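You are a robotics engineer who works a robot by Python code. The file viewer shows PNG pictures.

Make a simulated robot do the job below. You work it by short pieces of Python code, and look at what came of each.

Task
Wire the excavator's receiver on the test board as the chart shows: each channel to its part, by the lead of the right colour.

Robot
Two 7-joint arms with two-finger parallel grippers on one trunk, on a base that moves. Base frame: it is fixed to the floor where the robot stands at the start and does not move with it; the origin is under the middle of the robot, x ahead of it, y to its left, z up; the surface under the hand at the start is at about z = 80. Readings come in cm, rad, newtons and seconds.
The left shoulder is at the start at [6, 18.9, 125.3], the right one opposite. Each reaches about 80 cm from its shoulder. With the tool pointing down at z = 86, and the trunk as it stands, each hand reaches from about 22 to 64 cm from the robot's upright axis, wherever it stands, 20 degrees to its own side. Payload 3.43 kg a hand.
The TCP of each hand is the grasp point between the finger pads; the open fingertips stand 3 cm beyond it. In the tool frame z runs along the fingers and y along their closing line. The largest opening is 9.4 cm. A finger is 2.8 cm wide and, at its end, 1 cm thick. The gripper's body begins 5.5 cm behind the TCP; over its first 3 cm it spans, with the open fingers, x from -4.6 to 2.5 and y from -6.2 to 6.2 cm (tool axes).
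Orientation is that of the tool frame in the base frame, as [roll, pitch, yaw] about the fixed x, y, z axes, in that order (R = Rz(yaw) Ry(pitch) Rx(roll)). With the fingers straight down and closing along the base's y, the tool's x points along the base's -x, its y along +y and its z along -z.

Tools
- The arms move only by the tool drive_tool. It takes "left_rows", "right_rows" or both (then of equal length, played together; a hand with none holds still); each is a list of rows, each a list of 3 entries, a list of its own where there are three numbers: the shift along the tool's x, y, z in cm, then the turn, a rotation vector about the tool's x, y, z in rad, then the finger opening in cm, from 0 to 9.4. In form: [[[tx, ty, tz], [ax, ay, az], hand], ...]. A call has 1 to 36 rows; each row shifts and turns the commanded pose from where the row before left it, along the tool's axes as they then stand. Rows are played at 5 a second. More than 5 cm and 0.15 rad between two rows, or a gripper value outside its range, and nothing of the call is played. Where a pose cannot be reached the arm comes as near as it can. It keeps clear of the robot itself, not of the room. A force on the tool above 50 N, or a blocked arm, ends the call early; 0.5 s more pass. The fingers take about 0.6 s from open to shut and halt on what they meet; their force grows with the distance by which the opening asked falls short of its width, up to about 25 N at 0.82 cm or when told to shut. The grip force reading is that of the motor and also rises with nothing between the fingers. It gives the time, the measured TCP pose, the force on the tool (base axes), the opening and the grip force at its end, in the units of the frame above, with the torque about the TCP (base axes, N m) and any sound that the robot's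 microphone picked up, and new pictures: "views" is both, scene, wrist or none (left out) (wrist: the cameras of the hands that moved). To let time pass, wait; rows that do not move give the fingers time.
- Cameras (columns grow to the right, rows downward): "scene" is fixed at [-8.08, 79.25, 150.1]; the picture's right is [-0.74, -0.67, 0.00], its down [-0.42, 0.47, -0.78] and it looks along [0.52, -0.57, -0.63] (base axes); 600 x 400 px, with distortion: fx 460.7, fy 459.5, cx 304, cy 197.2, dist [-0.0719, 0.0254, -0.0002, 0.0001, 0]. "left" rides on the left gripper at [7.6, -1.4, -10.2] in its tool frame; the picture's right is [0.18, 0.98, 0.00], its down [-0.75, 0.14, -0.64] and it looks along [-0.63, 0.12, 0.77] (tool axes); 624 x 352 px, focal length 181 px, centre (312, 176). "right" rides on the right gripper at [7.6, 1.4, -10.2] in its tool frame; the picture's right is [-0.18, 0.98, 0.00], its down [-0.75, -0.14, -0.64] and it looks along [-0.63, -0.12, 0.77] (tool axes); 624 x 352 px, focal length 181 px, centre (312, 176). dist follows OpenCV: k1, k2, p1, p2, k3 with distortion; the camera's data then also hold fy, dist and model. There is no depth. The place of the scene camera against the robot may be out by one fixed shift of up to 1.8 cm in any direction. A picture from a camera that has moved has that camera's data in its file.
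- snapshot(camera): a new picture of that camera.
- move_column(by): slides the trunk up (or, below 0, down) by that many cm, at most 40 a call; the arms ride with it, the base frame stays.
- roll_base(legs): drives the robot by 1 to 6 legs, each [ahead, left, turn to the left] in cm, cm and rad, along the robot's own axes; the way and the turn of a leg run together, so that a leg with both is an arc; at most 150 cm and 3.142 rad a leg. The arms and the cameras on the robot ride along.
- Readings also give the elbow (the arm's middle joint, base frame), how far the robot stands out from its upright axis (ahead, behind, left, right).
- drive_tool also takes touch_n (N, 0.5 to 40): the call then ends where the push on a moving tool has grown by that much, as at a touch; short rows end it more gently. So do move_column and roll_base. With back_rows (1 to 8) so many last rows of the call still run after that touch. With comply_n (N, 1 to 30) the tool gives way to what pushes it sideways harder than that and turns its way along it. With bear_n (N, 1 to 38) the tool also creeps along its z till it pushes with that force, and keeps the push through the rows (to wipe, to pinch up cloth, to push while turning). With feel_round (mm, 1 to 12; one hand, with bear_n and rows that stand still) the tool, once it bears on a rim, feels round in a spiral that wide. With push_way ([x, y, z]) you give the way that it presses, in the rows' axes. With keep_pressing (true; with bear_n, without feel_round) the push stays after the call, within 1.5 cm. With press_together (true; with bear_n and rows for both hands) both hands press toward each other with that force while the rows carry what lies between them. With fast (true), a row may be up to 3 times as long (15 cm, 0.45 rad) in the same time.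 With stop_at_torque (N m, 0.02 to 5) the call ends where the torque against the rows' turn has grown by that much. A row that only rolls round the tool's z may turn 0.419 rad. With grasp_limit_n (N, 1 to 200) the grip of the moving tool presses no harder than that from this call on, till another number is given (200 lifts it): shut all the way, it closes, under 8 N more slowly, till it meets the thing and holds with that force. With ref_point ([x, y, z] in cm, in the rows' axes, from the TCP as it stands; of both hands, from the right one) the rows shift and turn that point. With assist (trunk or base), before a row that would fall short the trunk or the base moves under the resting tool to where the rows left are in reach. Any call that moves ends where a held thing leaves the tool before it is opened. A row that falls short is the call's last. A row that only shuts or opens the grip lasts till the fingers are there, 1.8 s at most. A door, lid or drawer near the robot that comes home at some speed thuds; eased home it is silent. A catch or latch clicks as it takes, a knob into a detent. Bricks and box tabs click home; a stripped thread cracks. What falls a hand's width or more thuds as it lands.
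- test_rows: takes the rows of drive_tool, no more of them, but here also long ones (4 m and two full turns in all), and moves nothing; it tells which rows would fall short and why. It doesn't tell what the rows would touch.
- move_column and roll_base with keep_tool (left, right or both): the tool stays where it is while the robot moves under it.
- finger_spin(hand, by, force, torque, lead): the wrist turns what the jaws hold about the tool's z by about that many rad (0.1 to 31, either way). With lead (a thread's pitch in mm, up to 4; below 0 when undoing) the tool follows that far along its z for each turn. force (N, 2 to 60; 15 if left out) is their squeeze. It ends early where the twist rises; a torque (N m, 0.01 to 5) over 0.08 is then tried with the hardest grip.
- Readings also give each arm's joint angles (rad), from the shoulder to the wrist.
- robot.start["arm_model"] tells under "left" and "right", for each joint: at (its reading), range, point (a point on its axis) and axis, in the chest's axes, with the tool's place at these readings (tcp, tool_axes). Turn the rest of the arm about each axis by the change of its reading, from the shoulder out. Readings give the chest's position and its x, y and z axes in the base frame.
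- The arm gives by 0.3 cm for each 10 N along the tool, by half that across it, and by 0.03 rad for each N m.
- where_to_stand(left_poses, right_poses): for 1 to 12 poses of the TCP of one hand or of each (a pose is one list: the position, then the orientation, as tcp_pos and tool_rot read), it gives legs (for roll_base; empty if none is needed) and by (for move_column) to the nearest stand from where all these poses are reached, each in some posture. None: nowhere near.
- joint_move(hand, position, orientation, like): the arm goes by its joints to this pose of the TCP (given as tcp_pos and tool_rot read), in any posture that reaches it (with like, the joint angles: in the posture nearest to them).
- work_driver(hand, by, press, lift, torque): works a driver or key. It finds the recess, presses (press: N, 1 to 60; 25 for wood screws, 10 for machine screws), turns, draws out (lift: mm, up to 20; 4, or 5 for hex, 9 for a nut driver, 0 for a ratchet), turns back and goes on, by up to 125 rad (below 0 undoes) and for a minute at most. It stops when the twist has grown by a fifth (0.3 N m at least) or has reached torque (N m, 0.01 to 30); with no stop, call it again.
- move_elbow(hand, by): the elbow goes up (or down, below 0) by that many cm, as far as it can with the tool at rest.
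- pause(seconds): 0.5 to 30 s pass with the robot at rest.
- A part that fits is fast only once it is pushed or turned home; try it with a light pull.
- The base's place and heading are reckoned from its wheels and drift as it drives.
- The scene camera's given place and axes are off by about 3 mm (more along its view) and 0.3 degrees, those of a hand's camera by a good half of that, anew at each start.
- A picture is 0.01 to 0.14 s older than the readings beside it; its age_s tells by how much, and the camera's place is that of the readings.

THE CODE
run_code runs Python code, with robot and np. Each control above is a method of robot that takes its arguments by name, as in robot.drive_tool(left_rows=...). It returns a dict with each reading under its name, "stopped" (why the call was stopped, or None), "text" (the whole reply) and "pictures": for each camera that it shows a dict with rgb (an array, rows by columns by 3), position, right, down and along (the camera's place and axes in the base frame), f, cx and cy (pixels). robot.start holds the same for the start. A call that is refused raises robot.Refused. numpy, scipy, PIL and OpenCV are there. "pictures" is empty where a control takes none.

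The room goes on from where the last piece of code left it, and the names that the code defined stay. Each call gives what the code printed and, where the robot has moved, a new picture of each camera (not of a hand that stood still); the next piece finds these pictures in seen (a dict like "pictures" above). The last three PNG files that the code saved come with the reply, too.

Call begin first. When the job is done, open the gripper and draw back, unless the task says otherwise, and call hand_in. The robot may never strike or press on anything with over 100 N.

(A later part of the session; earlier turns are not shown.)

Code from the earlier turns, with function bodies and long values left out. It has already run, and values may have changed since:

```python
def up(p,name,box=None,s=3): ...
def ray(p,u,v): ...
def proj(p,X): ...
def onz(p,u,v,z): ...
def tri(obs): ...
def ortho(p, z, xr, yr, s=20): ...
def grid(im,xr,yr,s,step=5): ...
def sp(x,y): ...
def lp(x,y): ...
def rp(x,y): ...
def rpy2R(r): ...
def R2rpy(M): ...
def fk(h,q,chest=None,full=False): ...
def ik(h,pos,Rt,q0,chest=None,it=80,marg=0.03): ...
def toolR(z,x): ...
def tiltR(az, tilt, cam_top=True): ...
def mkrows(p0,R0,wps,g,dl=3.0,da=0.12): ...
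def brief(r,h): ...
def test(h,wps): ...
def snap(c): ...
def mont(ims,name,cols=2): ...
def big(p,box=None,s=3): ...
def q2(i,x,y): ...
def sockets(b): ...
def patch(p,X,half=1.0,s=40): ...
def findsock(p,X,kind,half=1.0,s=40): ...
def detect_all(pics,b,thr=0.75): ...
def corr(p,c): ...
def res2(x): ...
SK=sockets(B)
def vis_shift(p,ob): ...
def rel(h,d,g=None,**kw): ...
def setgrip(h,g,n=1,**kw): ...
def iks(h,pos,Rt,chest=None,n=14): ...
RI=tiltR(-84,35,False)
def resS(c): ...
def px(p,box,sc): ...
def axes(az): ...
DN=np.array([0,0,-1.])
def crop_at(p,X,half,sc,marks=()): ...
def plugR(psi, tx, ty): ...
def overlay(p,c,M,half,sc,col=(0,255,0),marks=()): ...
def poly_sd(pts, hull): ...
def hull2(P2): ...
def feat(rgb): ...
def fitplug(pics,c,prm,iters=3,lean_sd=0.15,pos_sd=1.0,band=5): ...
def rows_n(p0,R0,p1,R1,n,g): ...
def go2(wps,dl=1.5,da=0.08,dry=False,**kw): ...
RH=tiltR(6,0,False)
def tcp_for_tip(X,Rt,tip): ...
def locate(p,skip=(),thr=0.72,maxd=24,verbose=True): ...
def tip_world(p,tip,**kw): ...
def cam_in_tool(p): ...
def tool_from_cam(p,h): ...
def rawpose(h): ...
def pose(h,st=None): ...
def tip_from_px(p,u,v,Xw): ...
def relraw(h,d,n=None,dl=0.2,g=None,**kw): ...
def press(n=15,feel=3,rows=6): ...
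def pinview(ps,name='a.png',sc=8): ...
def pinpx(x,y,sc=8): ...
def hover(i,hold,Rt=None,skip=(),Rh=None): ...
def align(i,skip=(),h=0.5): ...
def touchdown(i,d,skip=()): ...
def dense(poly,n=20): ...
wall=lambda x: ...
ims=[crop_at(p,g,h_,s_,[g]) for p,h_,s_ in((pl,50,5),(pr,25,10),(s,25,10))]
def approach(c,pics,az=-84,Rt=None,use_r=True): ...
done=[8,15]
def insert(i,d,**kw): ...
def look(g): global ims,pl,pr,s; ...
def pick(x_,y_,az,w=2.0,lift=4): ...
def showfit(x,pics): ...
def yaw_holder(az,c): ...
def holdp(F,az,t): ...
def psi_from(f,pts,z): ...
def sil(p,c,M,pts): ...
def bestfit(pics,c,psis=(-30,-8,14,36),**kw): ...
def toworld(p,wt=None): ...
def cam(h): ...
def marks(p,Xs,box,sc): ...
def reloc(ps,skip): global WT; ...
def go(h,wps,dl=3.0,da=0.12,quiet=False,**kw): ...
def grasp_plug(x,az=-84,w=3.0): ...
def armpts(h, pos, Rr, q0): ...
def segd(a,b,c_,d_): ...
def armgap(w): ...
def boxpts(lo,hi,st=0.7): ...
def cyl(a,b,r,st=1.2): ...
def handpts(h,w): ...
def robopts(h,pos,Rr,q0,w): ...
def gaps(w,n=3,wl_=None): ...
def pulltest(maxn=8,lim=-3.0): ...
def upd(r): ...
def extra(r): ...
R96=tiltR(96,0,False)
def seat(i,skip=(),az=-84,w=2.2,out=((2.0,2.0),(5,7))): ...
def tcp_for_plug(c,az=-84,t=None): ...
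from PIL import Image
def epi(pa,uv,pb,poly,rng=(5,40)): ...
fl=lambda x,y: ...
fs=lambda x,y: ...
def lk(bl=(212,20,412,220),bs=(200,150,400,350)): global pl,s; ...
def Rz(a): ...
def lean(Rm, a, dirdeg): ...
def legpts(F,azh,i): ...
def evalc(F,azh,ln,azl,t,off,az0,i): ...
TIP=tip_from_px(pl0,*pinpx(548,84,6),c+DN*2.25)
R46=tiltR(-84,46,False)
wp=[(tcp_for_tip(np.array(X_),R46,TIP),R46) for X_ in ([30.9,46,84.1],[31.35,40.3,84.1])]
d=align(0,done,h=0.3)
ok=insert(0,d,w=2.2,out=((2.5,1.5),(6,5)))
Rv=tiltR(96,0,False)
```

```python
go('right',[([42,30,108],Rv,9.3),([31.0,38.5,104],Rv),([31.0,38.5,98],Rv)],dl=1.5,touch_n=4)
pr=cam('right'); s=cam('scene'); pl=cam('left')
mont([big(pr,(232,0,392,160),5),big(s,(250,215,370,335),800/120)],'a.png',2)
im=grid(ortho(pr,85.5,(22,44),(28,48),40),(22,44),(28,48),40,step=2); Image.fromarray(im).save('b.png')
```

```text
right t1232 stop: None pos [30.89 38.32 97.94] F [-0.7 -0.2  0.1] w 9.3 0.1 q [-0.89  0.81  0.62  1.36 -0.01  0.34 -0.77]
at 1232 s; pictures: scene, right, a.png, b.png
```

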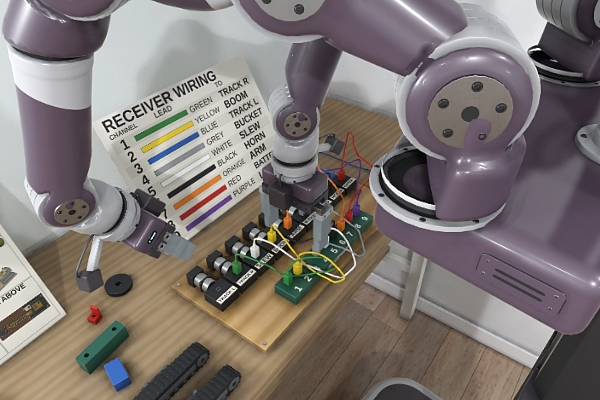

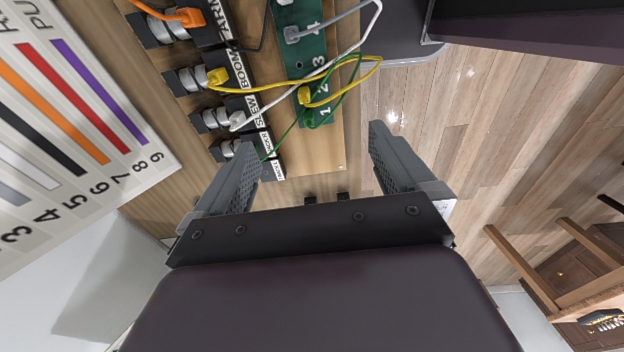

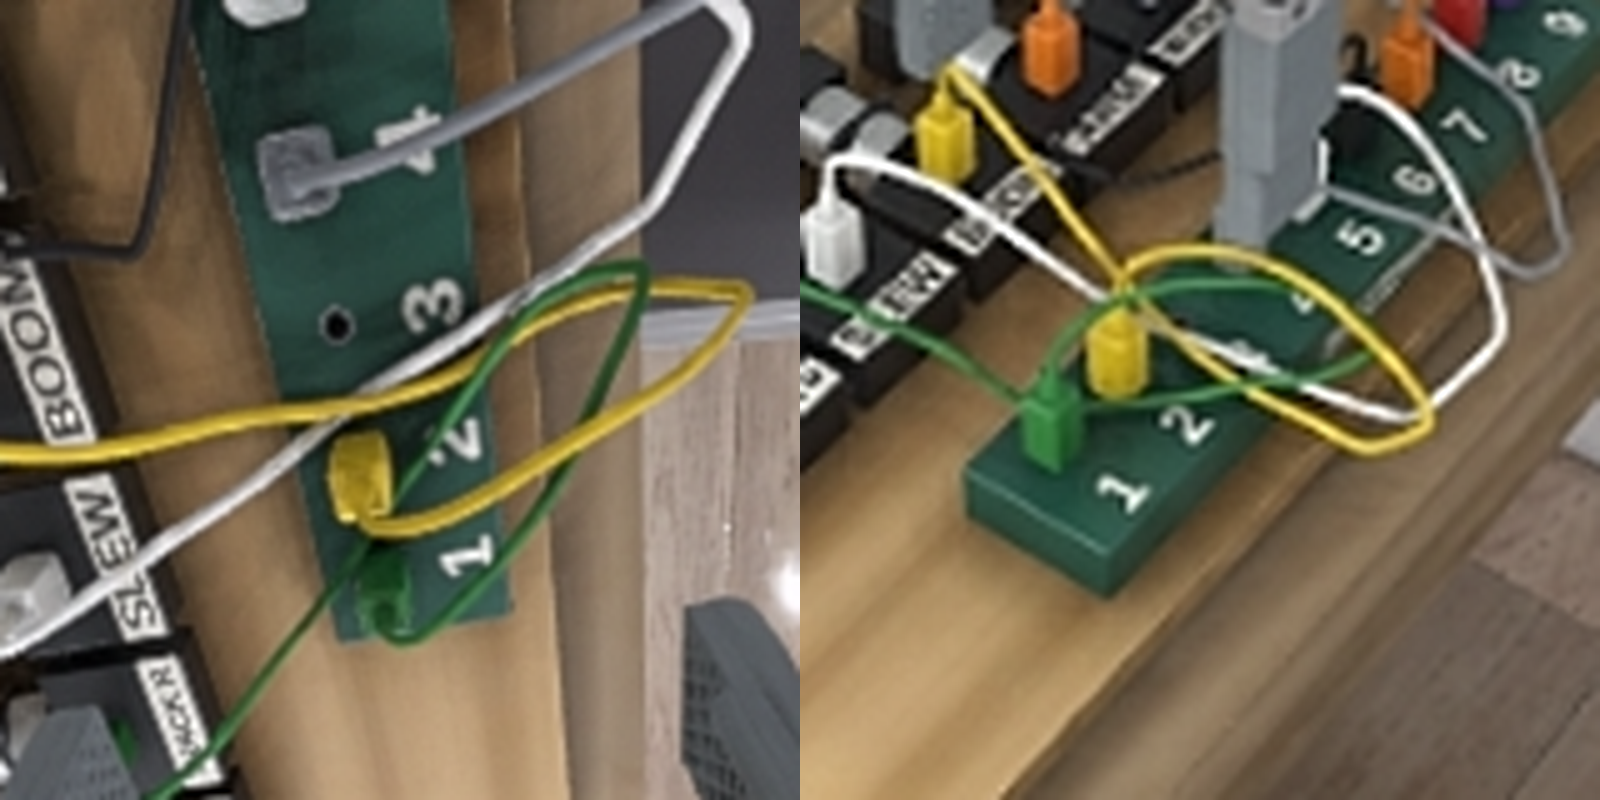

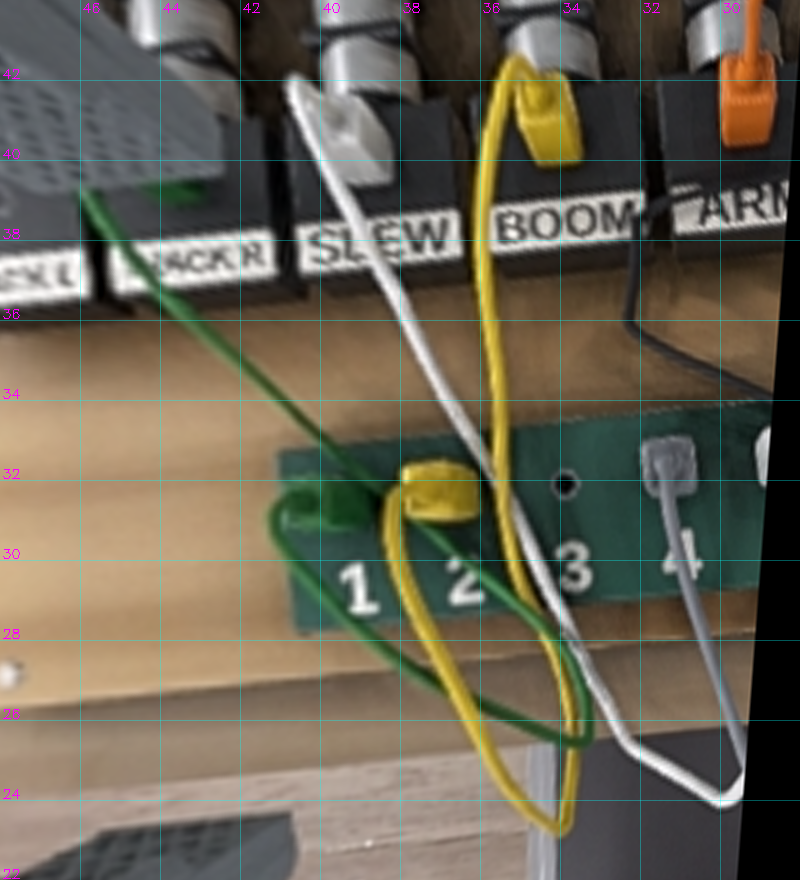

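```python
go('right',[([31.0,38.5,106],Rv),([42,28,110],Rv),([51,5,110],R96),(np.array([52,-3,104]),tiltR(50,0,False)),(np.array([47,-3,104]),RH)],dl=2.5,da=0.12)
pr=cam('right')
im=grid(ortho(pr,80.2,(34,72),(-12,10),20),(34,72),(-12,10),20)
Image.fromarray(im).save('a.png')
```

```text
right t1239 stop: None pos [ 46.79  -3.52 103.83] F [-0.7  0.5 -0.1] w 9.3 0.1 q [ 0.25  0.69  0.57  1.38  0.    0.5  -0.35]
at 1239 s; pictures: scene, right, a.png
```

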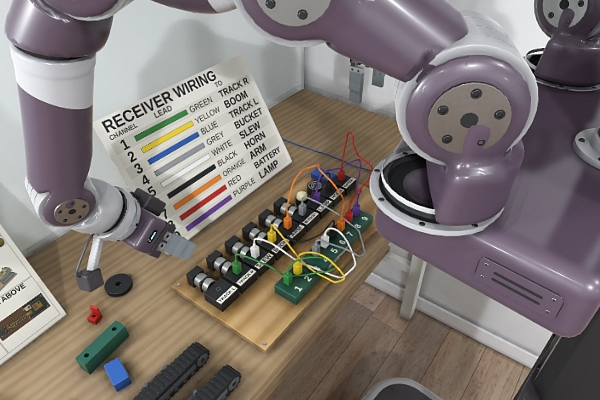

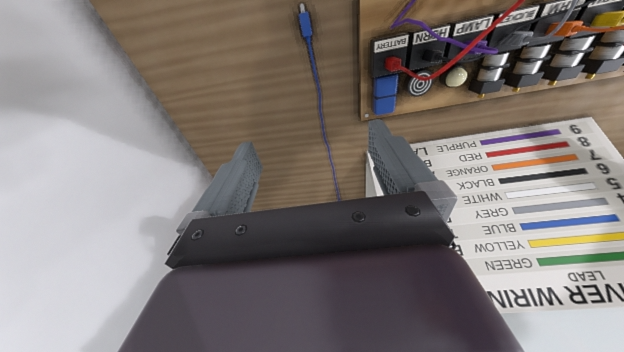

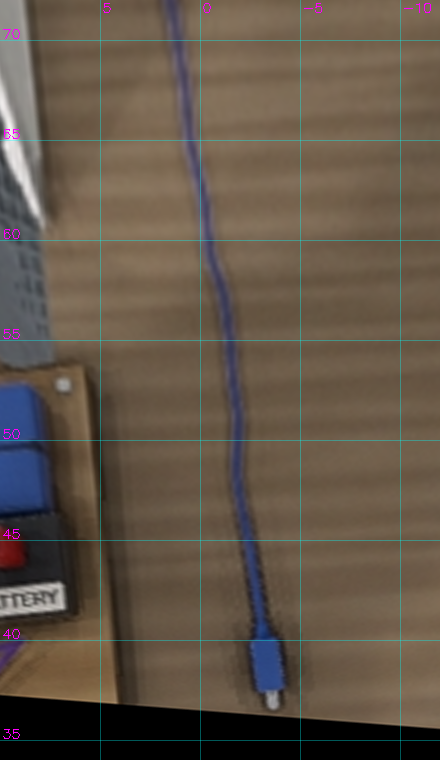

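```python
go('right',[(np.array([53,-2.5,101]),RH,3.0)],dl=2)
pick(53.5,-1.7,5,w=2,lift=3)
```

```text
right t1240 stop: None pos [ 53.12  -2.85 100.92] F [ 1.2 -0.8 -0.1] w 3.0 0.0 q [ 0.21  0.96  0.44  1.09  0.    0.65 -0.32]
right t1247 stop: stopped in row 10 (right hand): the force on the tool changed by as mu pos [53.67 -1.73 83.  ] F [ 0.1 -0.7 -0.6] w 2.0
right t1248 stop: None pos [53.76 -1.67 83.07] F [-0.7  0.   1.2] w 2.01
right t1249 stop: None pos [53.71 -1.88 83.11] F [ 0.2  0.7 -0.2] w 0.19 24.8 q [ 0.18  1.64  0.25  0.61  0.    0.64 -0.27]
right t1250 stop: None pos [53.64 -1.65 86.08] F [ 0.3 -0.7 -0.7] w 0.21
at 1250 s; pictures: scene, right, a.png
```

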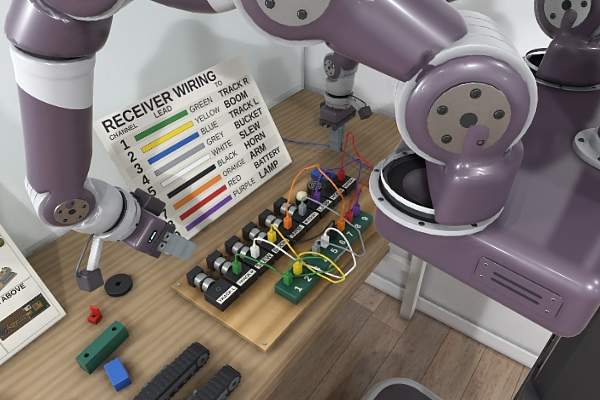

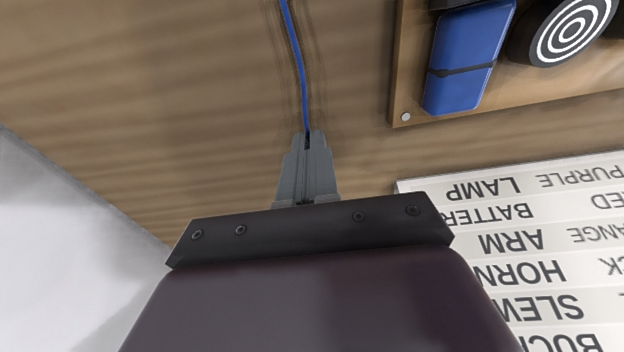

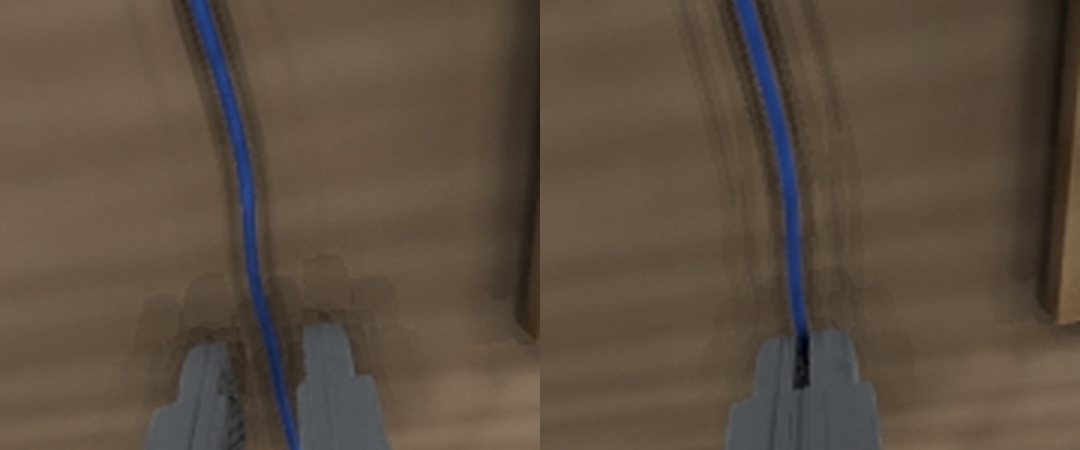

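```python
r=go('right',[([53.5,-4,98],RH),([53.5,-5,106],RH),([53,-5,114],RH)],dl=0.8,touch_n=4)
if not r['stopped']: r=go('right',[([53,-2,115],tiltR(55,0,False)),([53,4,116],R96)],dl=0.6,da=0.05,touch_n=4)
upd(robot.pause(seconds=2))
s=cam('scene')
mont([big(s,(220,20,420,220),4)],'a.png',1)
```

```text
right t1262 stop: None pos [ 53.03  -5.3  114.15] F [-0.5 -0.6 -0.2] w 0.18 24.8 q [ 0.26  0.7   0.37  1.2   0.    0.87 -0.36]
right t1269 stop: None pos [ 52.93   3.93 116.01] F [ 0.1  0.9 -0.4] w 0.18 24.8 q [ 0.07  0.61  0.38  1.27  0.    0.87 -1.73]
at 1272 s; pictures: scene, right, a.png
```

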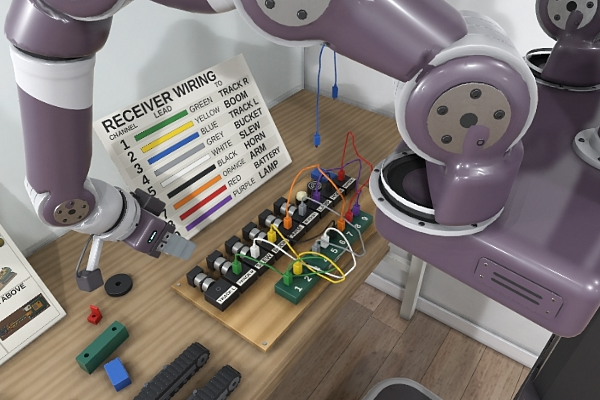

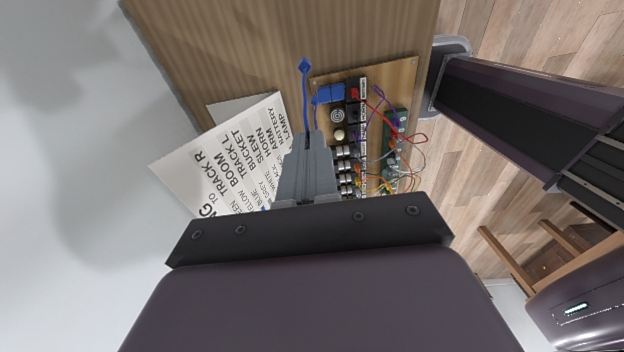

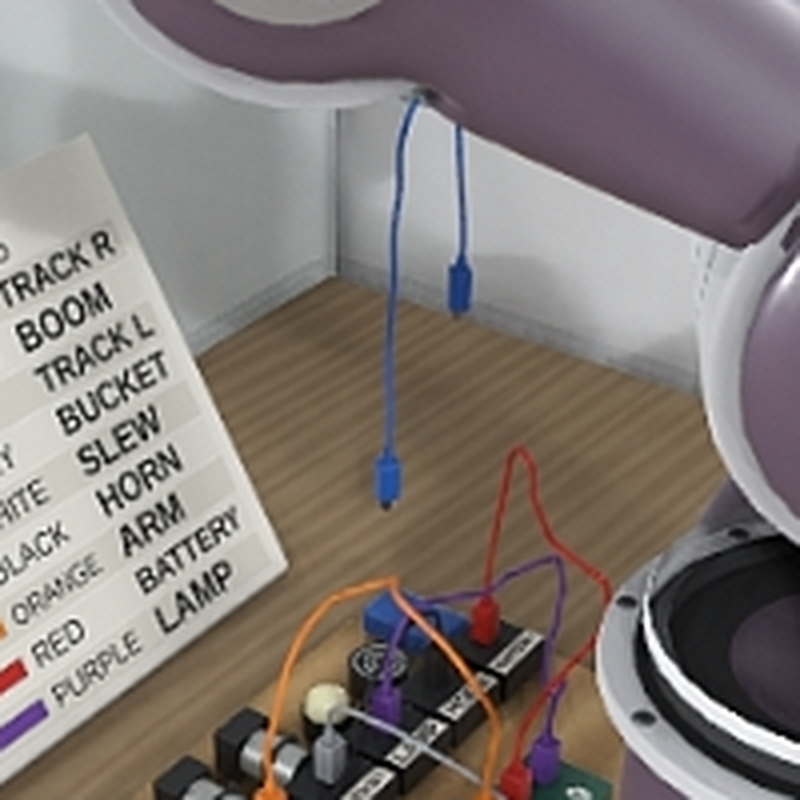

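```python
r=go('right',[([52,12,116.3],R96),([50,24,116.3],R96),([47.8,32,116.3],R96)],dl=1.0,touch_n=4)
upd(robot.pause(seconds=3))
g=pose('right')[0]+np.array([-0.3,3.3,-26]); print(g)
tg=tcp_for_plug(g)-axes(-84)*9+np.array([0,0,3.5]); print(tg)
if gaps([((tg,RI),None)],wl_=4)>3:
    go('left',[(tg,RI,4.0)],dl=1.5,touch_n=5); look(g)
```

```text
right t1284 stop: None pos [ 47.7   31.71 116.36] F [ 0.7 -0.3  0.1] w 0.18 24.6 q [-0.53  0.66  0.35  1.21  0.    0.92 -1.15]
[47.47 35.24 90.42]
[46.4  45.39 96.37]
hand gaps [14.1]
left t1293 stop: None pos [46.79 45.1  96.16] F [-0.4  0.1  0.1] w 4.02 0.1 q [ 0.29  1.12  0.31  1.42 -2.1  -0.71  0.43]
at 1293 s; pictures: scene, right, left, a.png
```

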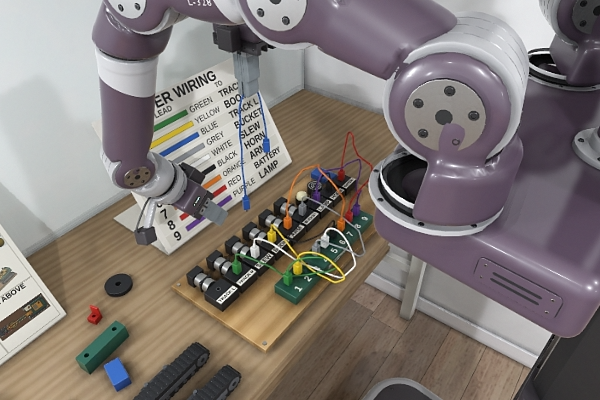

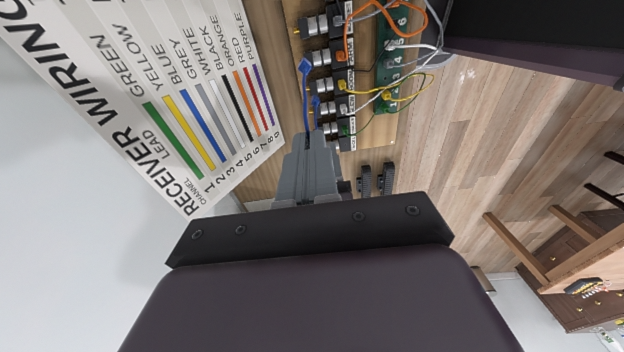

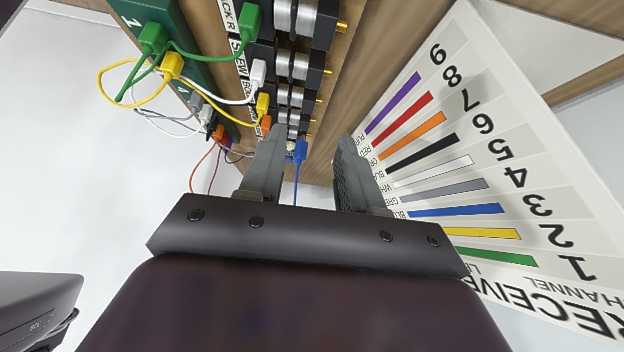

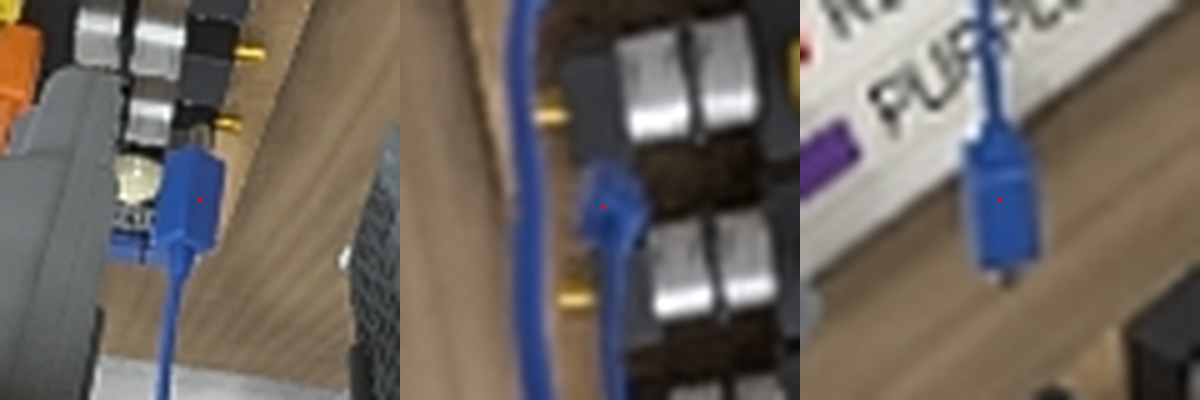

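```python
c,res=tri([ims[0][1](191,198),ims[1][1](214,206),ims[2][1](202,205)]); print(c,res,c-pose('right')[0])
x=bestfit([pl,pr],c,psis=(-45,-20,20,45))
R138=tiltR(138,0,False)
go('right',[([49.3,32.2,116.3],R138)],dl=0.5,da=0.04)
upd(robot.pause(seconds=3))
g=np.array([46.7,34.5,90.3]); look(g)
```

```text
[47.24 35.29 90.44] [array([ 0.1, -0. ]), array([-0.2,  0.3]), array([0.4, 0. ])] [ -0.54   3.35 -25.97]
  fit [47.17 35.34 90.66 33.48] [10.74 -0.03] [(33, 9.5), (71, 9.9), (-34, 10.4), (-17, 10.5)]
right t1298 stop: None pos [ 49.32  32.07 116.09] F [ 0.2  0.2 -0.7] w 0.18 24.9 q [-0.52  0.72  0.32  1.14  0.    0.96 -1.89]
at 1301 s; pictures: scene, right, a.png
```

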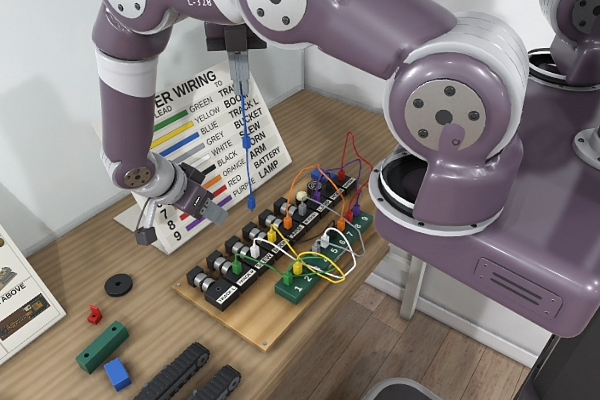

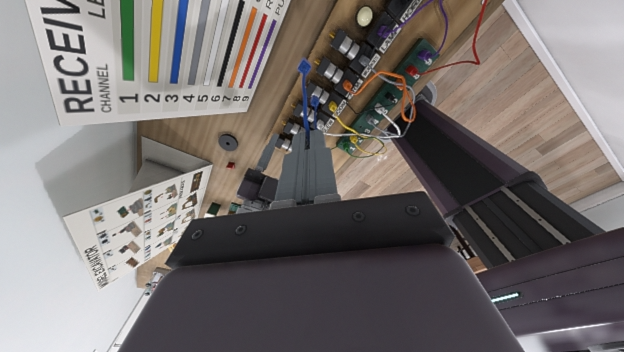

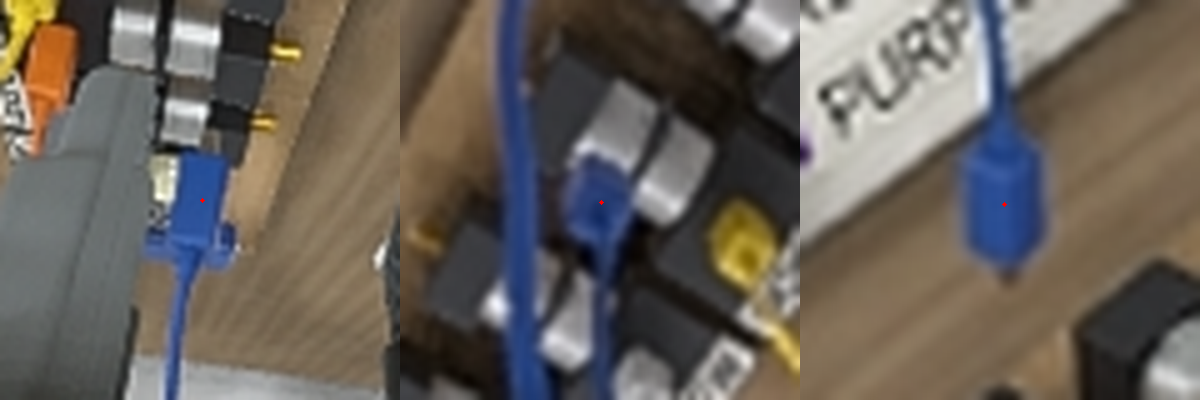

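```python
c,res=tri([ims[0][1](197,201),ims[1][1](199,200),ims[2][1](203,200)]); print(c,res)
x=approach(c,[pl,pr]); print(x)
```

```text
[46.7  34.48 90.36] [array([0.9, 0.2]), array([0.4, 0.3]), array([0.1, 0.1])]
  fit [46.57 34.66 90.58  4.49] [5.79 0.23] [(4, 15.2), (4, 15.4), (5, 15.4), (4, 15.5)]
left t1303 stop: None pos [46.11 39.25 93.14] F [0.9 0.8 0.1] w 4.02 0.1 q [ 0.15  1.17  0.37  1.39 -1.92 -0.65  0.35]
  fit [46.58 34.59 90.56  7.83] [5.21 0.33] [(8, 21.9), (8, 22.0), (11, 22.7), (11, 22.8)]
[46.58 34.59 90.56  7.83  0.09  0.01]
at 1303 s; pictures: scene, left, a.png
```

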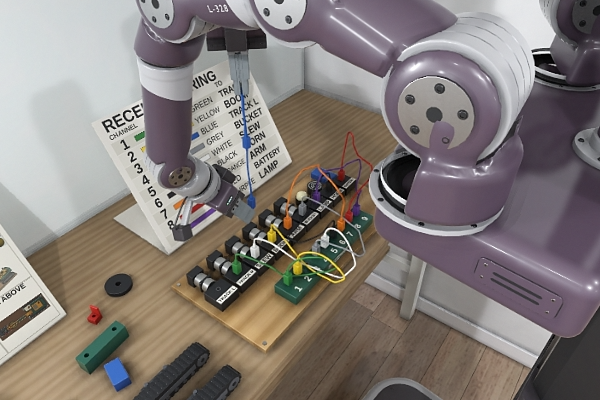

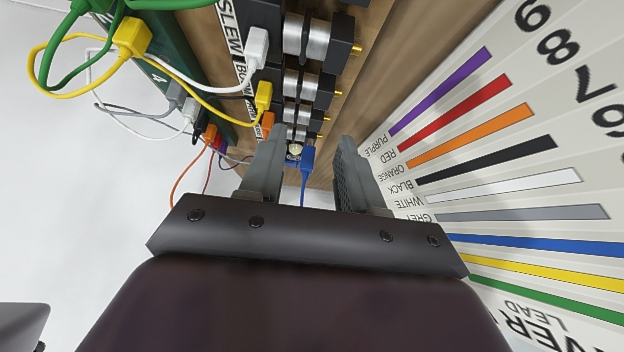

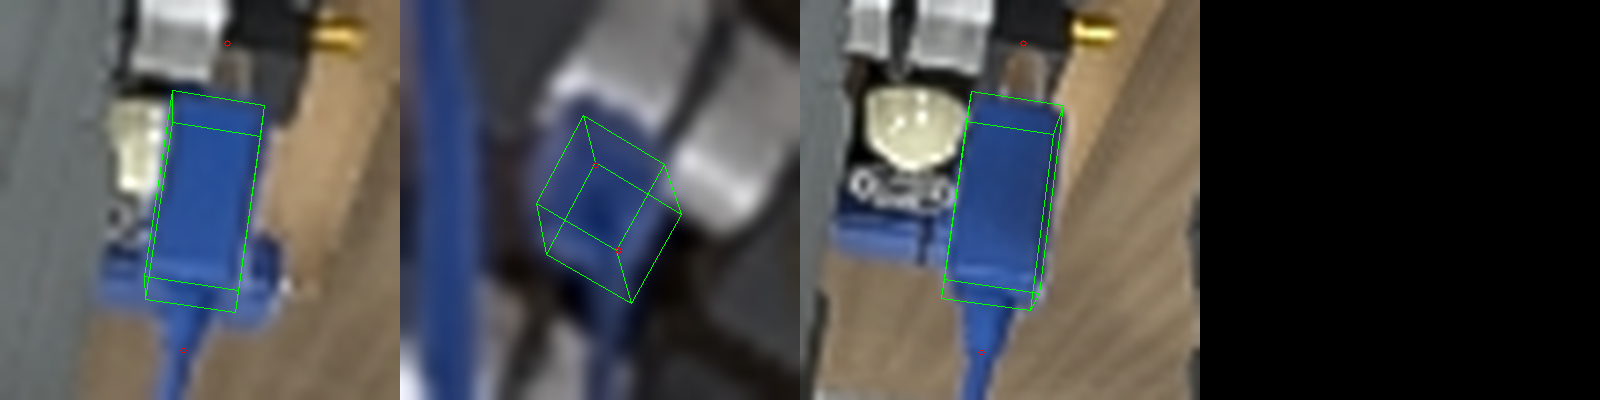

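```python
_tfp=tcp_for_plug
def tcp_for_plug(c,az=-84,t=None): return _tfp(c,az,t)+np.array([0,0,DZ])
DZ=0.2
x[4]=0.03
pl0,pl,c=grasp_plug(x,-84); DZ=0.
```

```text
offset [-0.03  0.17  0.11] lateral -0.01
left t1305 stop: None pos [46.62 35.44 93.03] F [ 0.4 -0.2 -0.1] w 1.8 0.0 q [ 0.06  1.16  0.39  1.38 -1.81 -0.63  0.35]
left t1306 stop: None pos [46.59 35.52 93.02] F [-1.2 -0.1  0.2] w 1.19 24.9 q [ 0.06  1.16  0.39  1.38 -1.81 -0.63  0.35]
pin expected [542.94 102.97]
at 1306 s; pictures: scene, left, b.png
```

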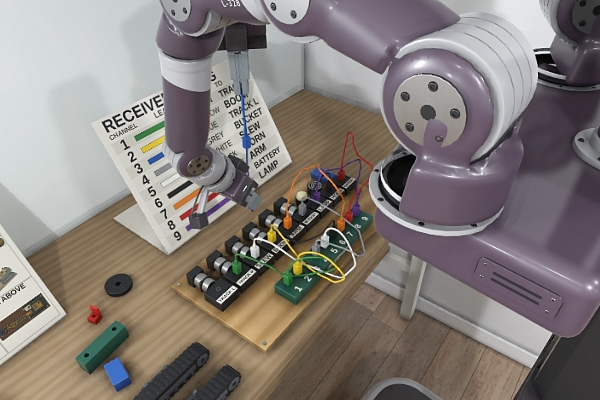

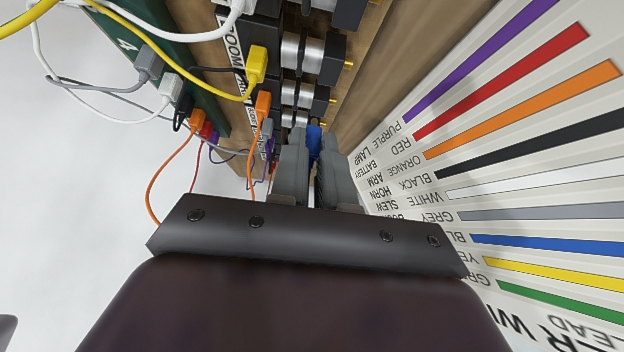

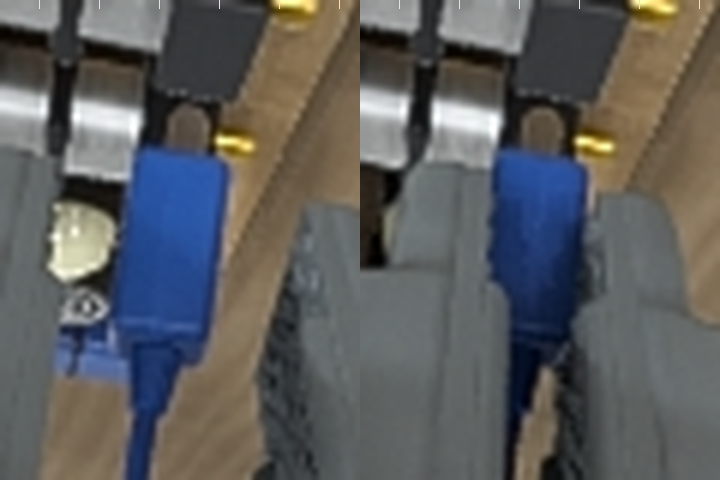

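```python
TIP=tip_from_px(pl0,*pinpx(543,103,6),c+DN*2.25); print(TIP)
R165=tiltR(165,0,False)
w=[((tcp_for_tip(np.array([46.4,34.8,91]),RI,TIP),RI),(np.array([48.5,32.8,116.2]),R138)),
   ((tcp_for_tip(np.array([32.2,34.2,91]),RI,TIP),RI),(np.array([35.2,32.3,116.2]),R165)),
   ((tcp_for_tip(np.array([32.0,33.9,88]),RI,TIP),RI),(np.array([35.2,32.3,113.3]),R165))]
if gaps(w,wl_=3)>2 and go2(w,dry=True):
    r=go2(w,dl=0.6,touch_n=4)
    upd(robot.pause(seconds=1)); lk(); pr=cam('right')
```

```text
[ 1.91 -0.04  4.51]
hand gaps [5.1, 3.1, 2.8]
15 every row is in reach
left t1315 stop: None pos [31.9  34.58 92.46] F [-0.7 -0.4 -0.3] w 1.19 25.1 q [ 0.06  0.87  0.87  1.6  -1.24 -0.65 -0.35]
right t1315 stop: None pos [ 35.22  32.26 113.34] F [-0.7 -0.1  0.2] w 0.18 25.0 q [-0.71  0.36  0.56  1.61 -0.01  0.6  -2.16]
at 1316 s; pictures: scene, right, left, a.png
```

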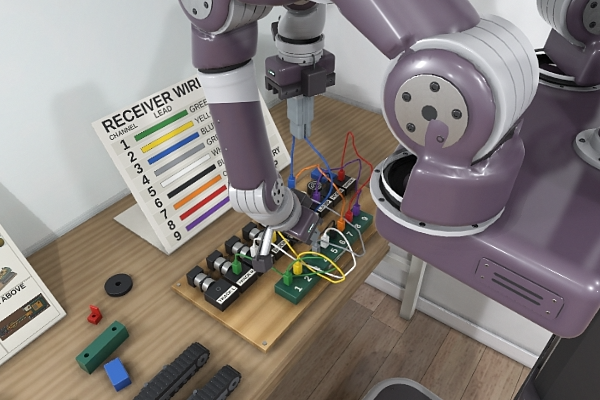

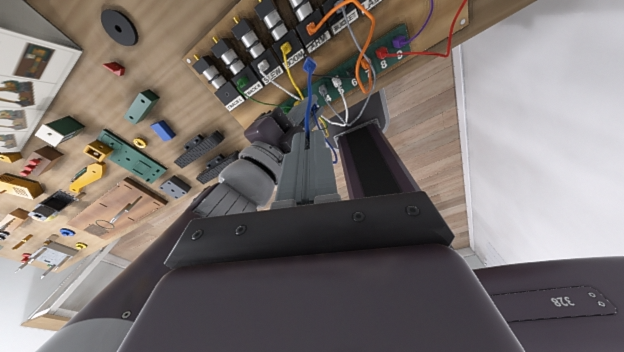

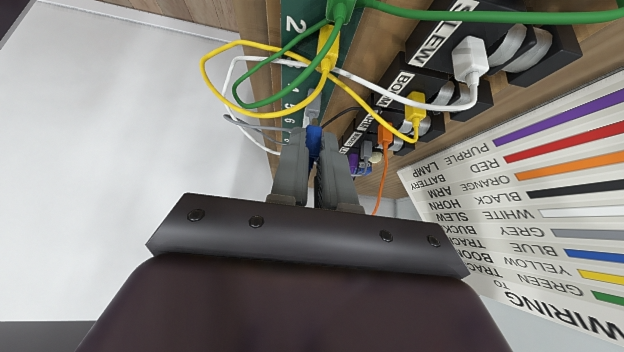

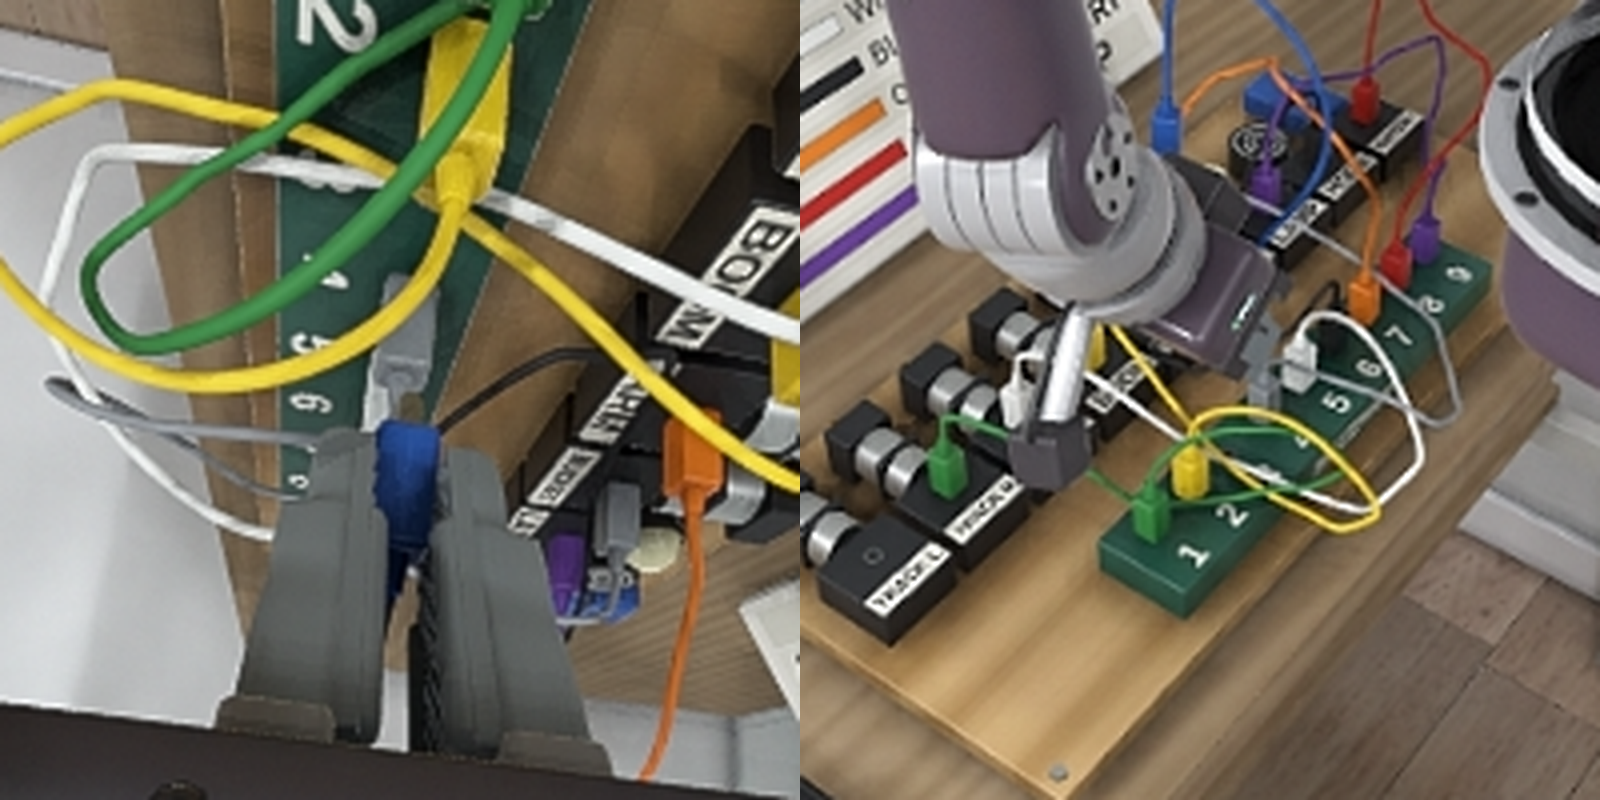

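```python
w=[((tcp_for_tip(np.array([32.0,33.85,86]),RI,TIP),RI),(np.array([35.2,32.3,111.6]),R165)),
   ((tcp_for_tip(np.array([32.0,33.9,84.2]),RI,TIP),RI),(np.array([35.2,32.3,109.3]),R165))]
if gaps(w,wl_=2)>1.5:
    r=go2(w,dl=0.3,touch_n=3)
    lk(); pr=cam('right'); pL,RL=pl['tcp']; print(pL+RL@TIP)
    mont([crop_at(pr,SK[2]+[0,0,1],25,12,[SK[2]])[0],crop_at(pl,SK[2],30,10,[SK[2],pL+RL@TIP])[0]],'b.png',2)
```

```text
hand gaps [2.7, 2.8]
left t1319 stop: None pos [32.11 34.71 89.04] F [ 0.5 -1.   0. ] w 1.19 24.9 q [ 0.06  1.01  0.86  1.48 -1.24 -0.65 -0.35]
right t1319 stop: None pos [ 35.21  32.12 109.26] F [-1.4 -1.2  0.8] w 0.18 25.0 q [-0.7   0.45  0.61  1.58  0.    0.51 -2.18]
[32.18 33.86 84.24]
at 1319 s; pictures: scene, right, left, a.png, b.png
```

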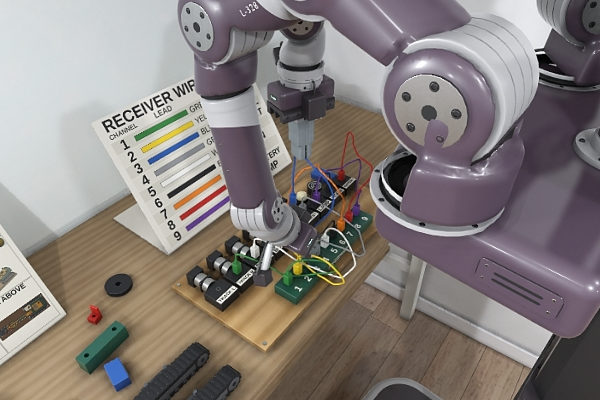

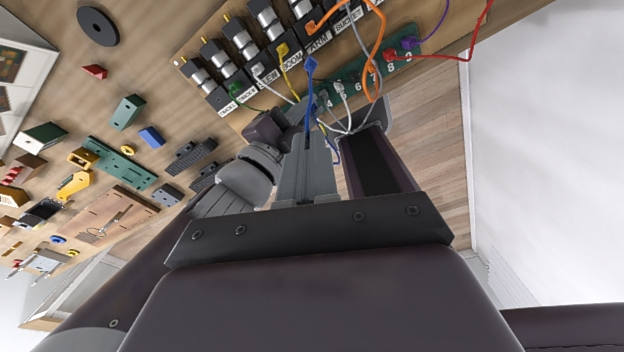

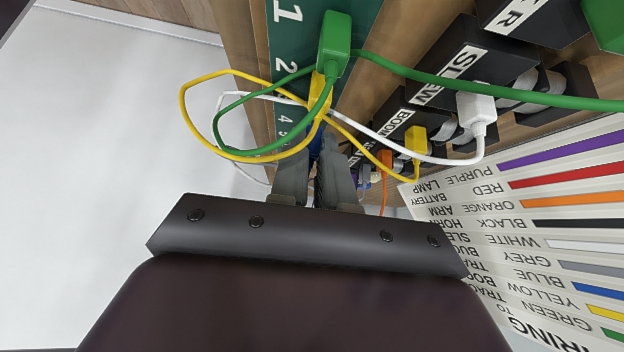

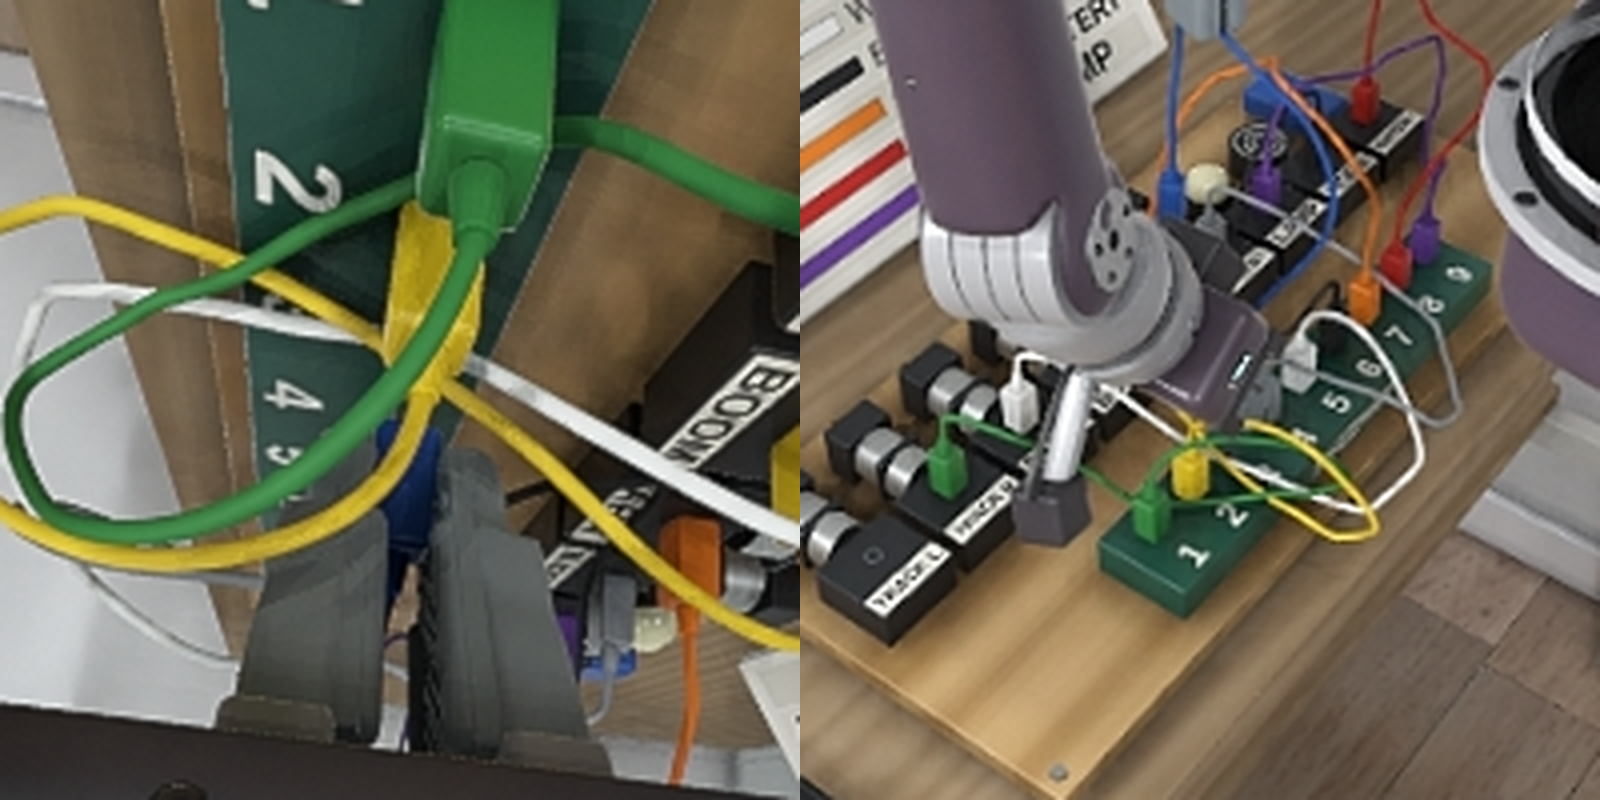

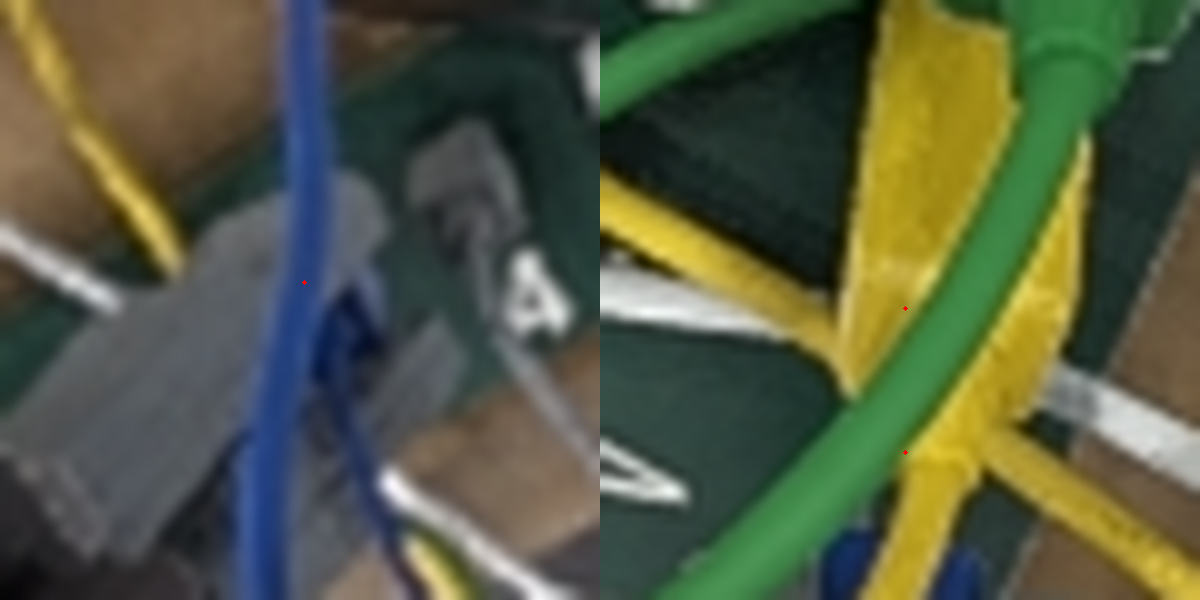

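```python
d=align(2,done+[2],h=0.3)
im0,d=touchdown(2,d,done)
print(d); lk()
```

```text
no sockets seen
left t1320 stop: None pos [31.67 35.24 88.39] F [ 0.2 -0.6 -0.1] w 1.19
no sockets seen
left to go [ 0.25 -0.05 -0.43]
left t1320 stop: None pos [32.11 35.11 88.51] F [-0.2  0.4  0.2] w 1.19
left t1322 stop: stopped in row 7 (left hand): the force on the tool changed by as much pos [31.95 35.01 88.17] F [0.6 0.1 1.5] w 1.19
no sockets seen
socket - tip [-0.04  0.18 -0.2 ]
[-0.04  0.18 -0.2 ]
at 1322 s; pictures: scene, left, a.png
```

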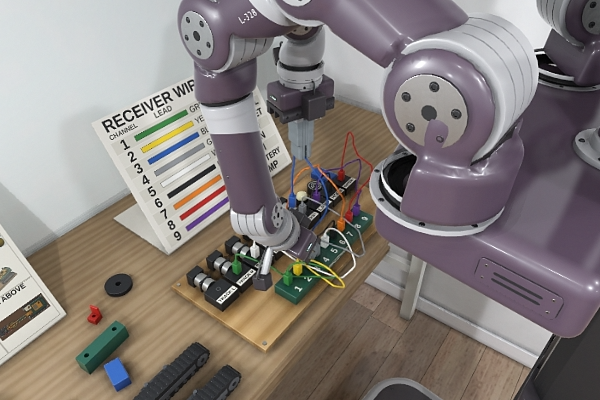

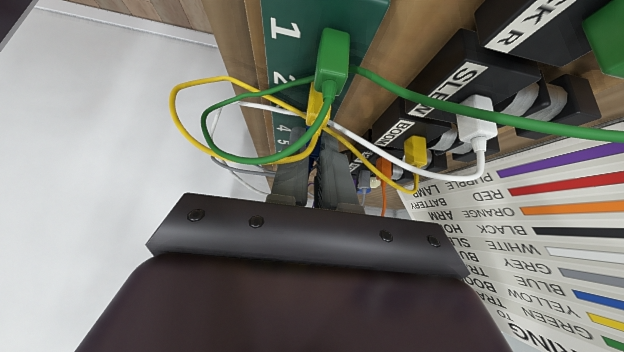

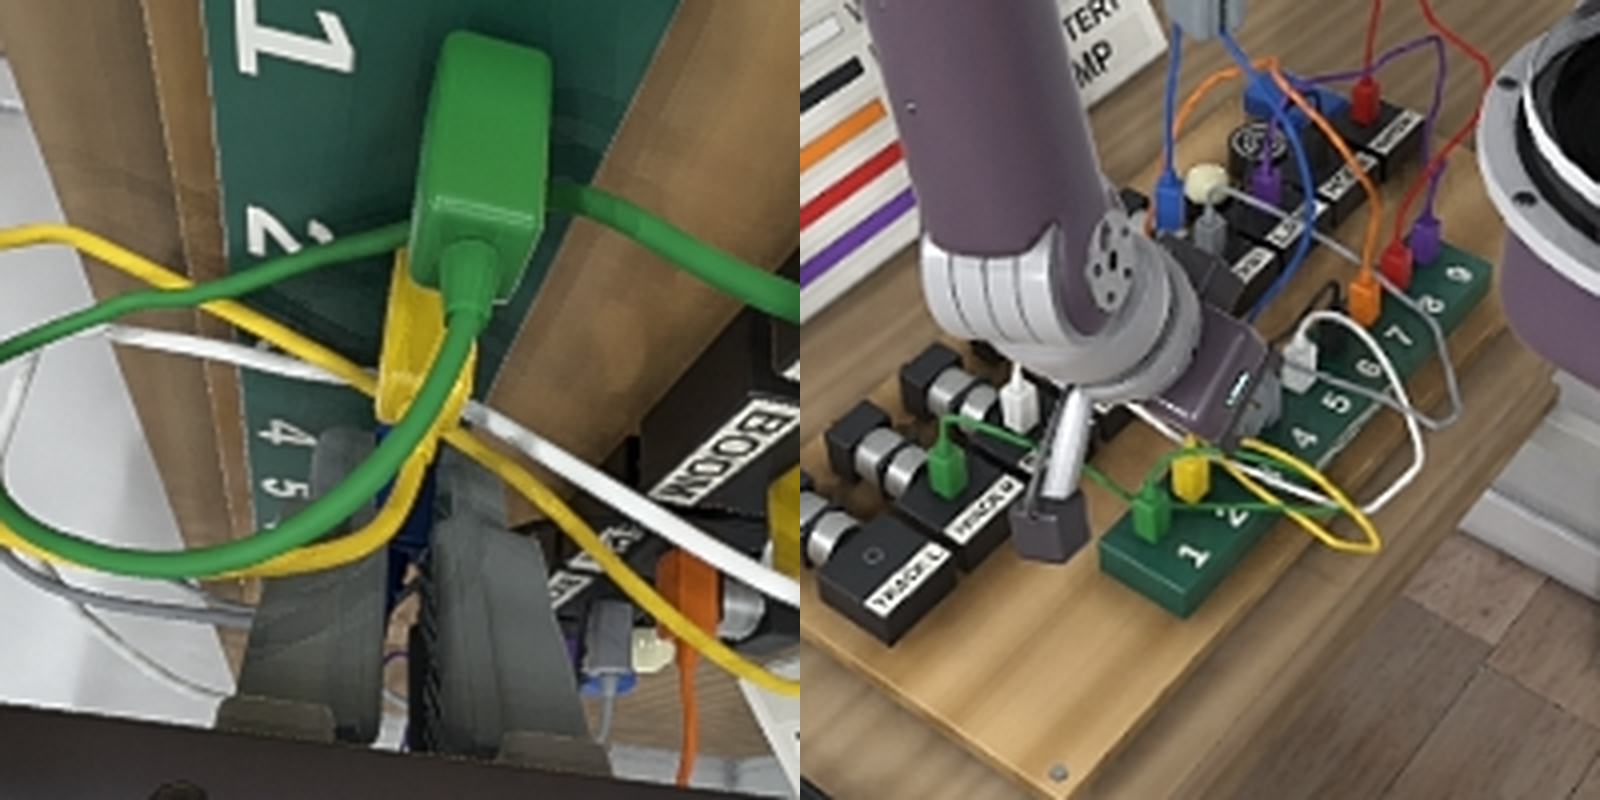

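```python
r=press(15,3); snapd='snap' in r['text']
pl=cam('left'); pL,RL=pl['tcp']; print(snapd, SK[2]-(pL+RL@TIP)); lk()
```

```text
!! 1327.9 heard: snap
t1328 stop: stopped in row 6 (left hand): it sank and bears again, or is held from two sides; the commanded pose is now the measured one pos [31.78 35.52 87.17] F [-0.3 -0.3 -1.1] w 1.19
   >> ['the left tool went since the first touch: [-0.23, 0.46, -0.91]']
True [ 0.14 -0.31  0.79]
at 1328 s; pictures: scene, left, a.png
```

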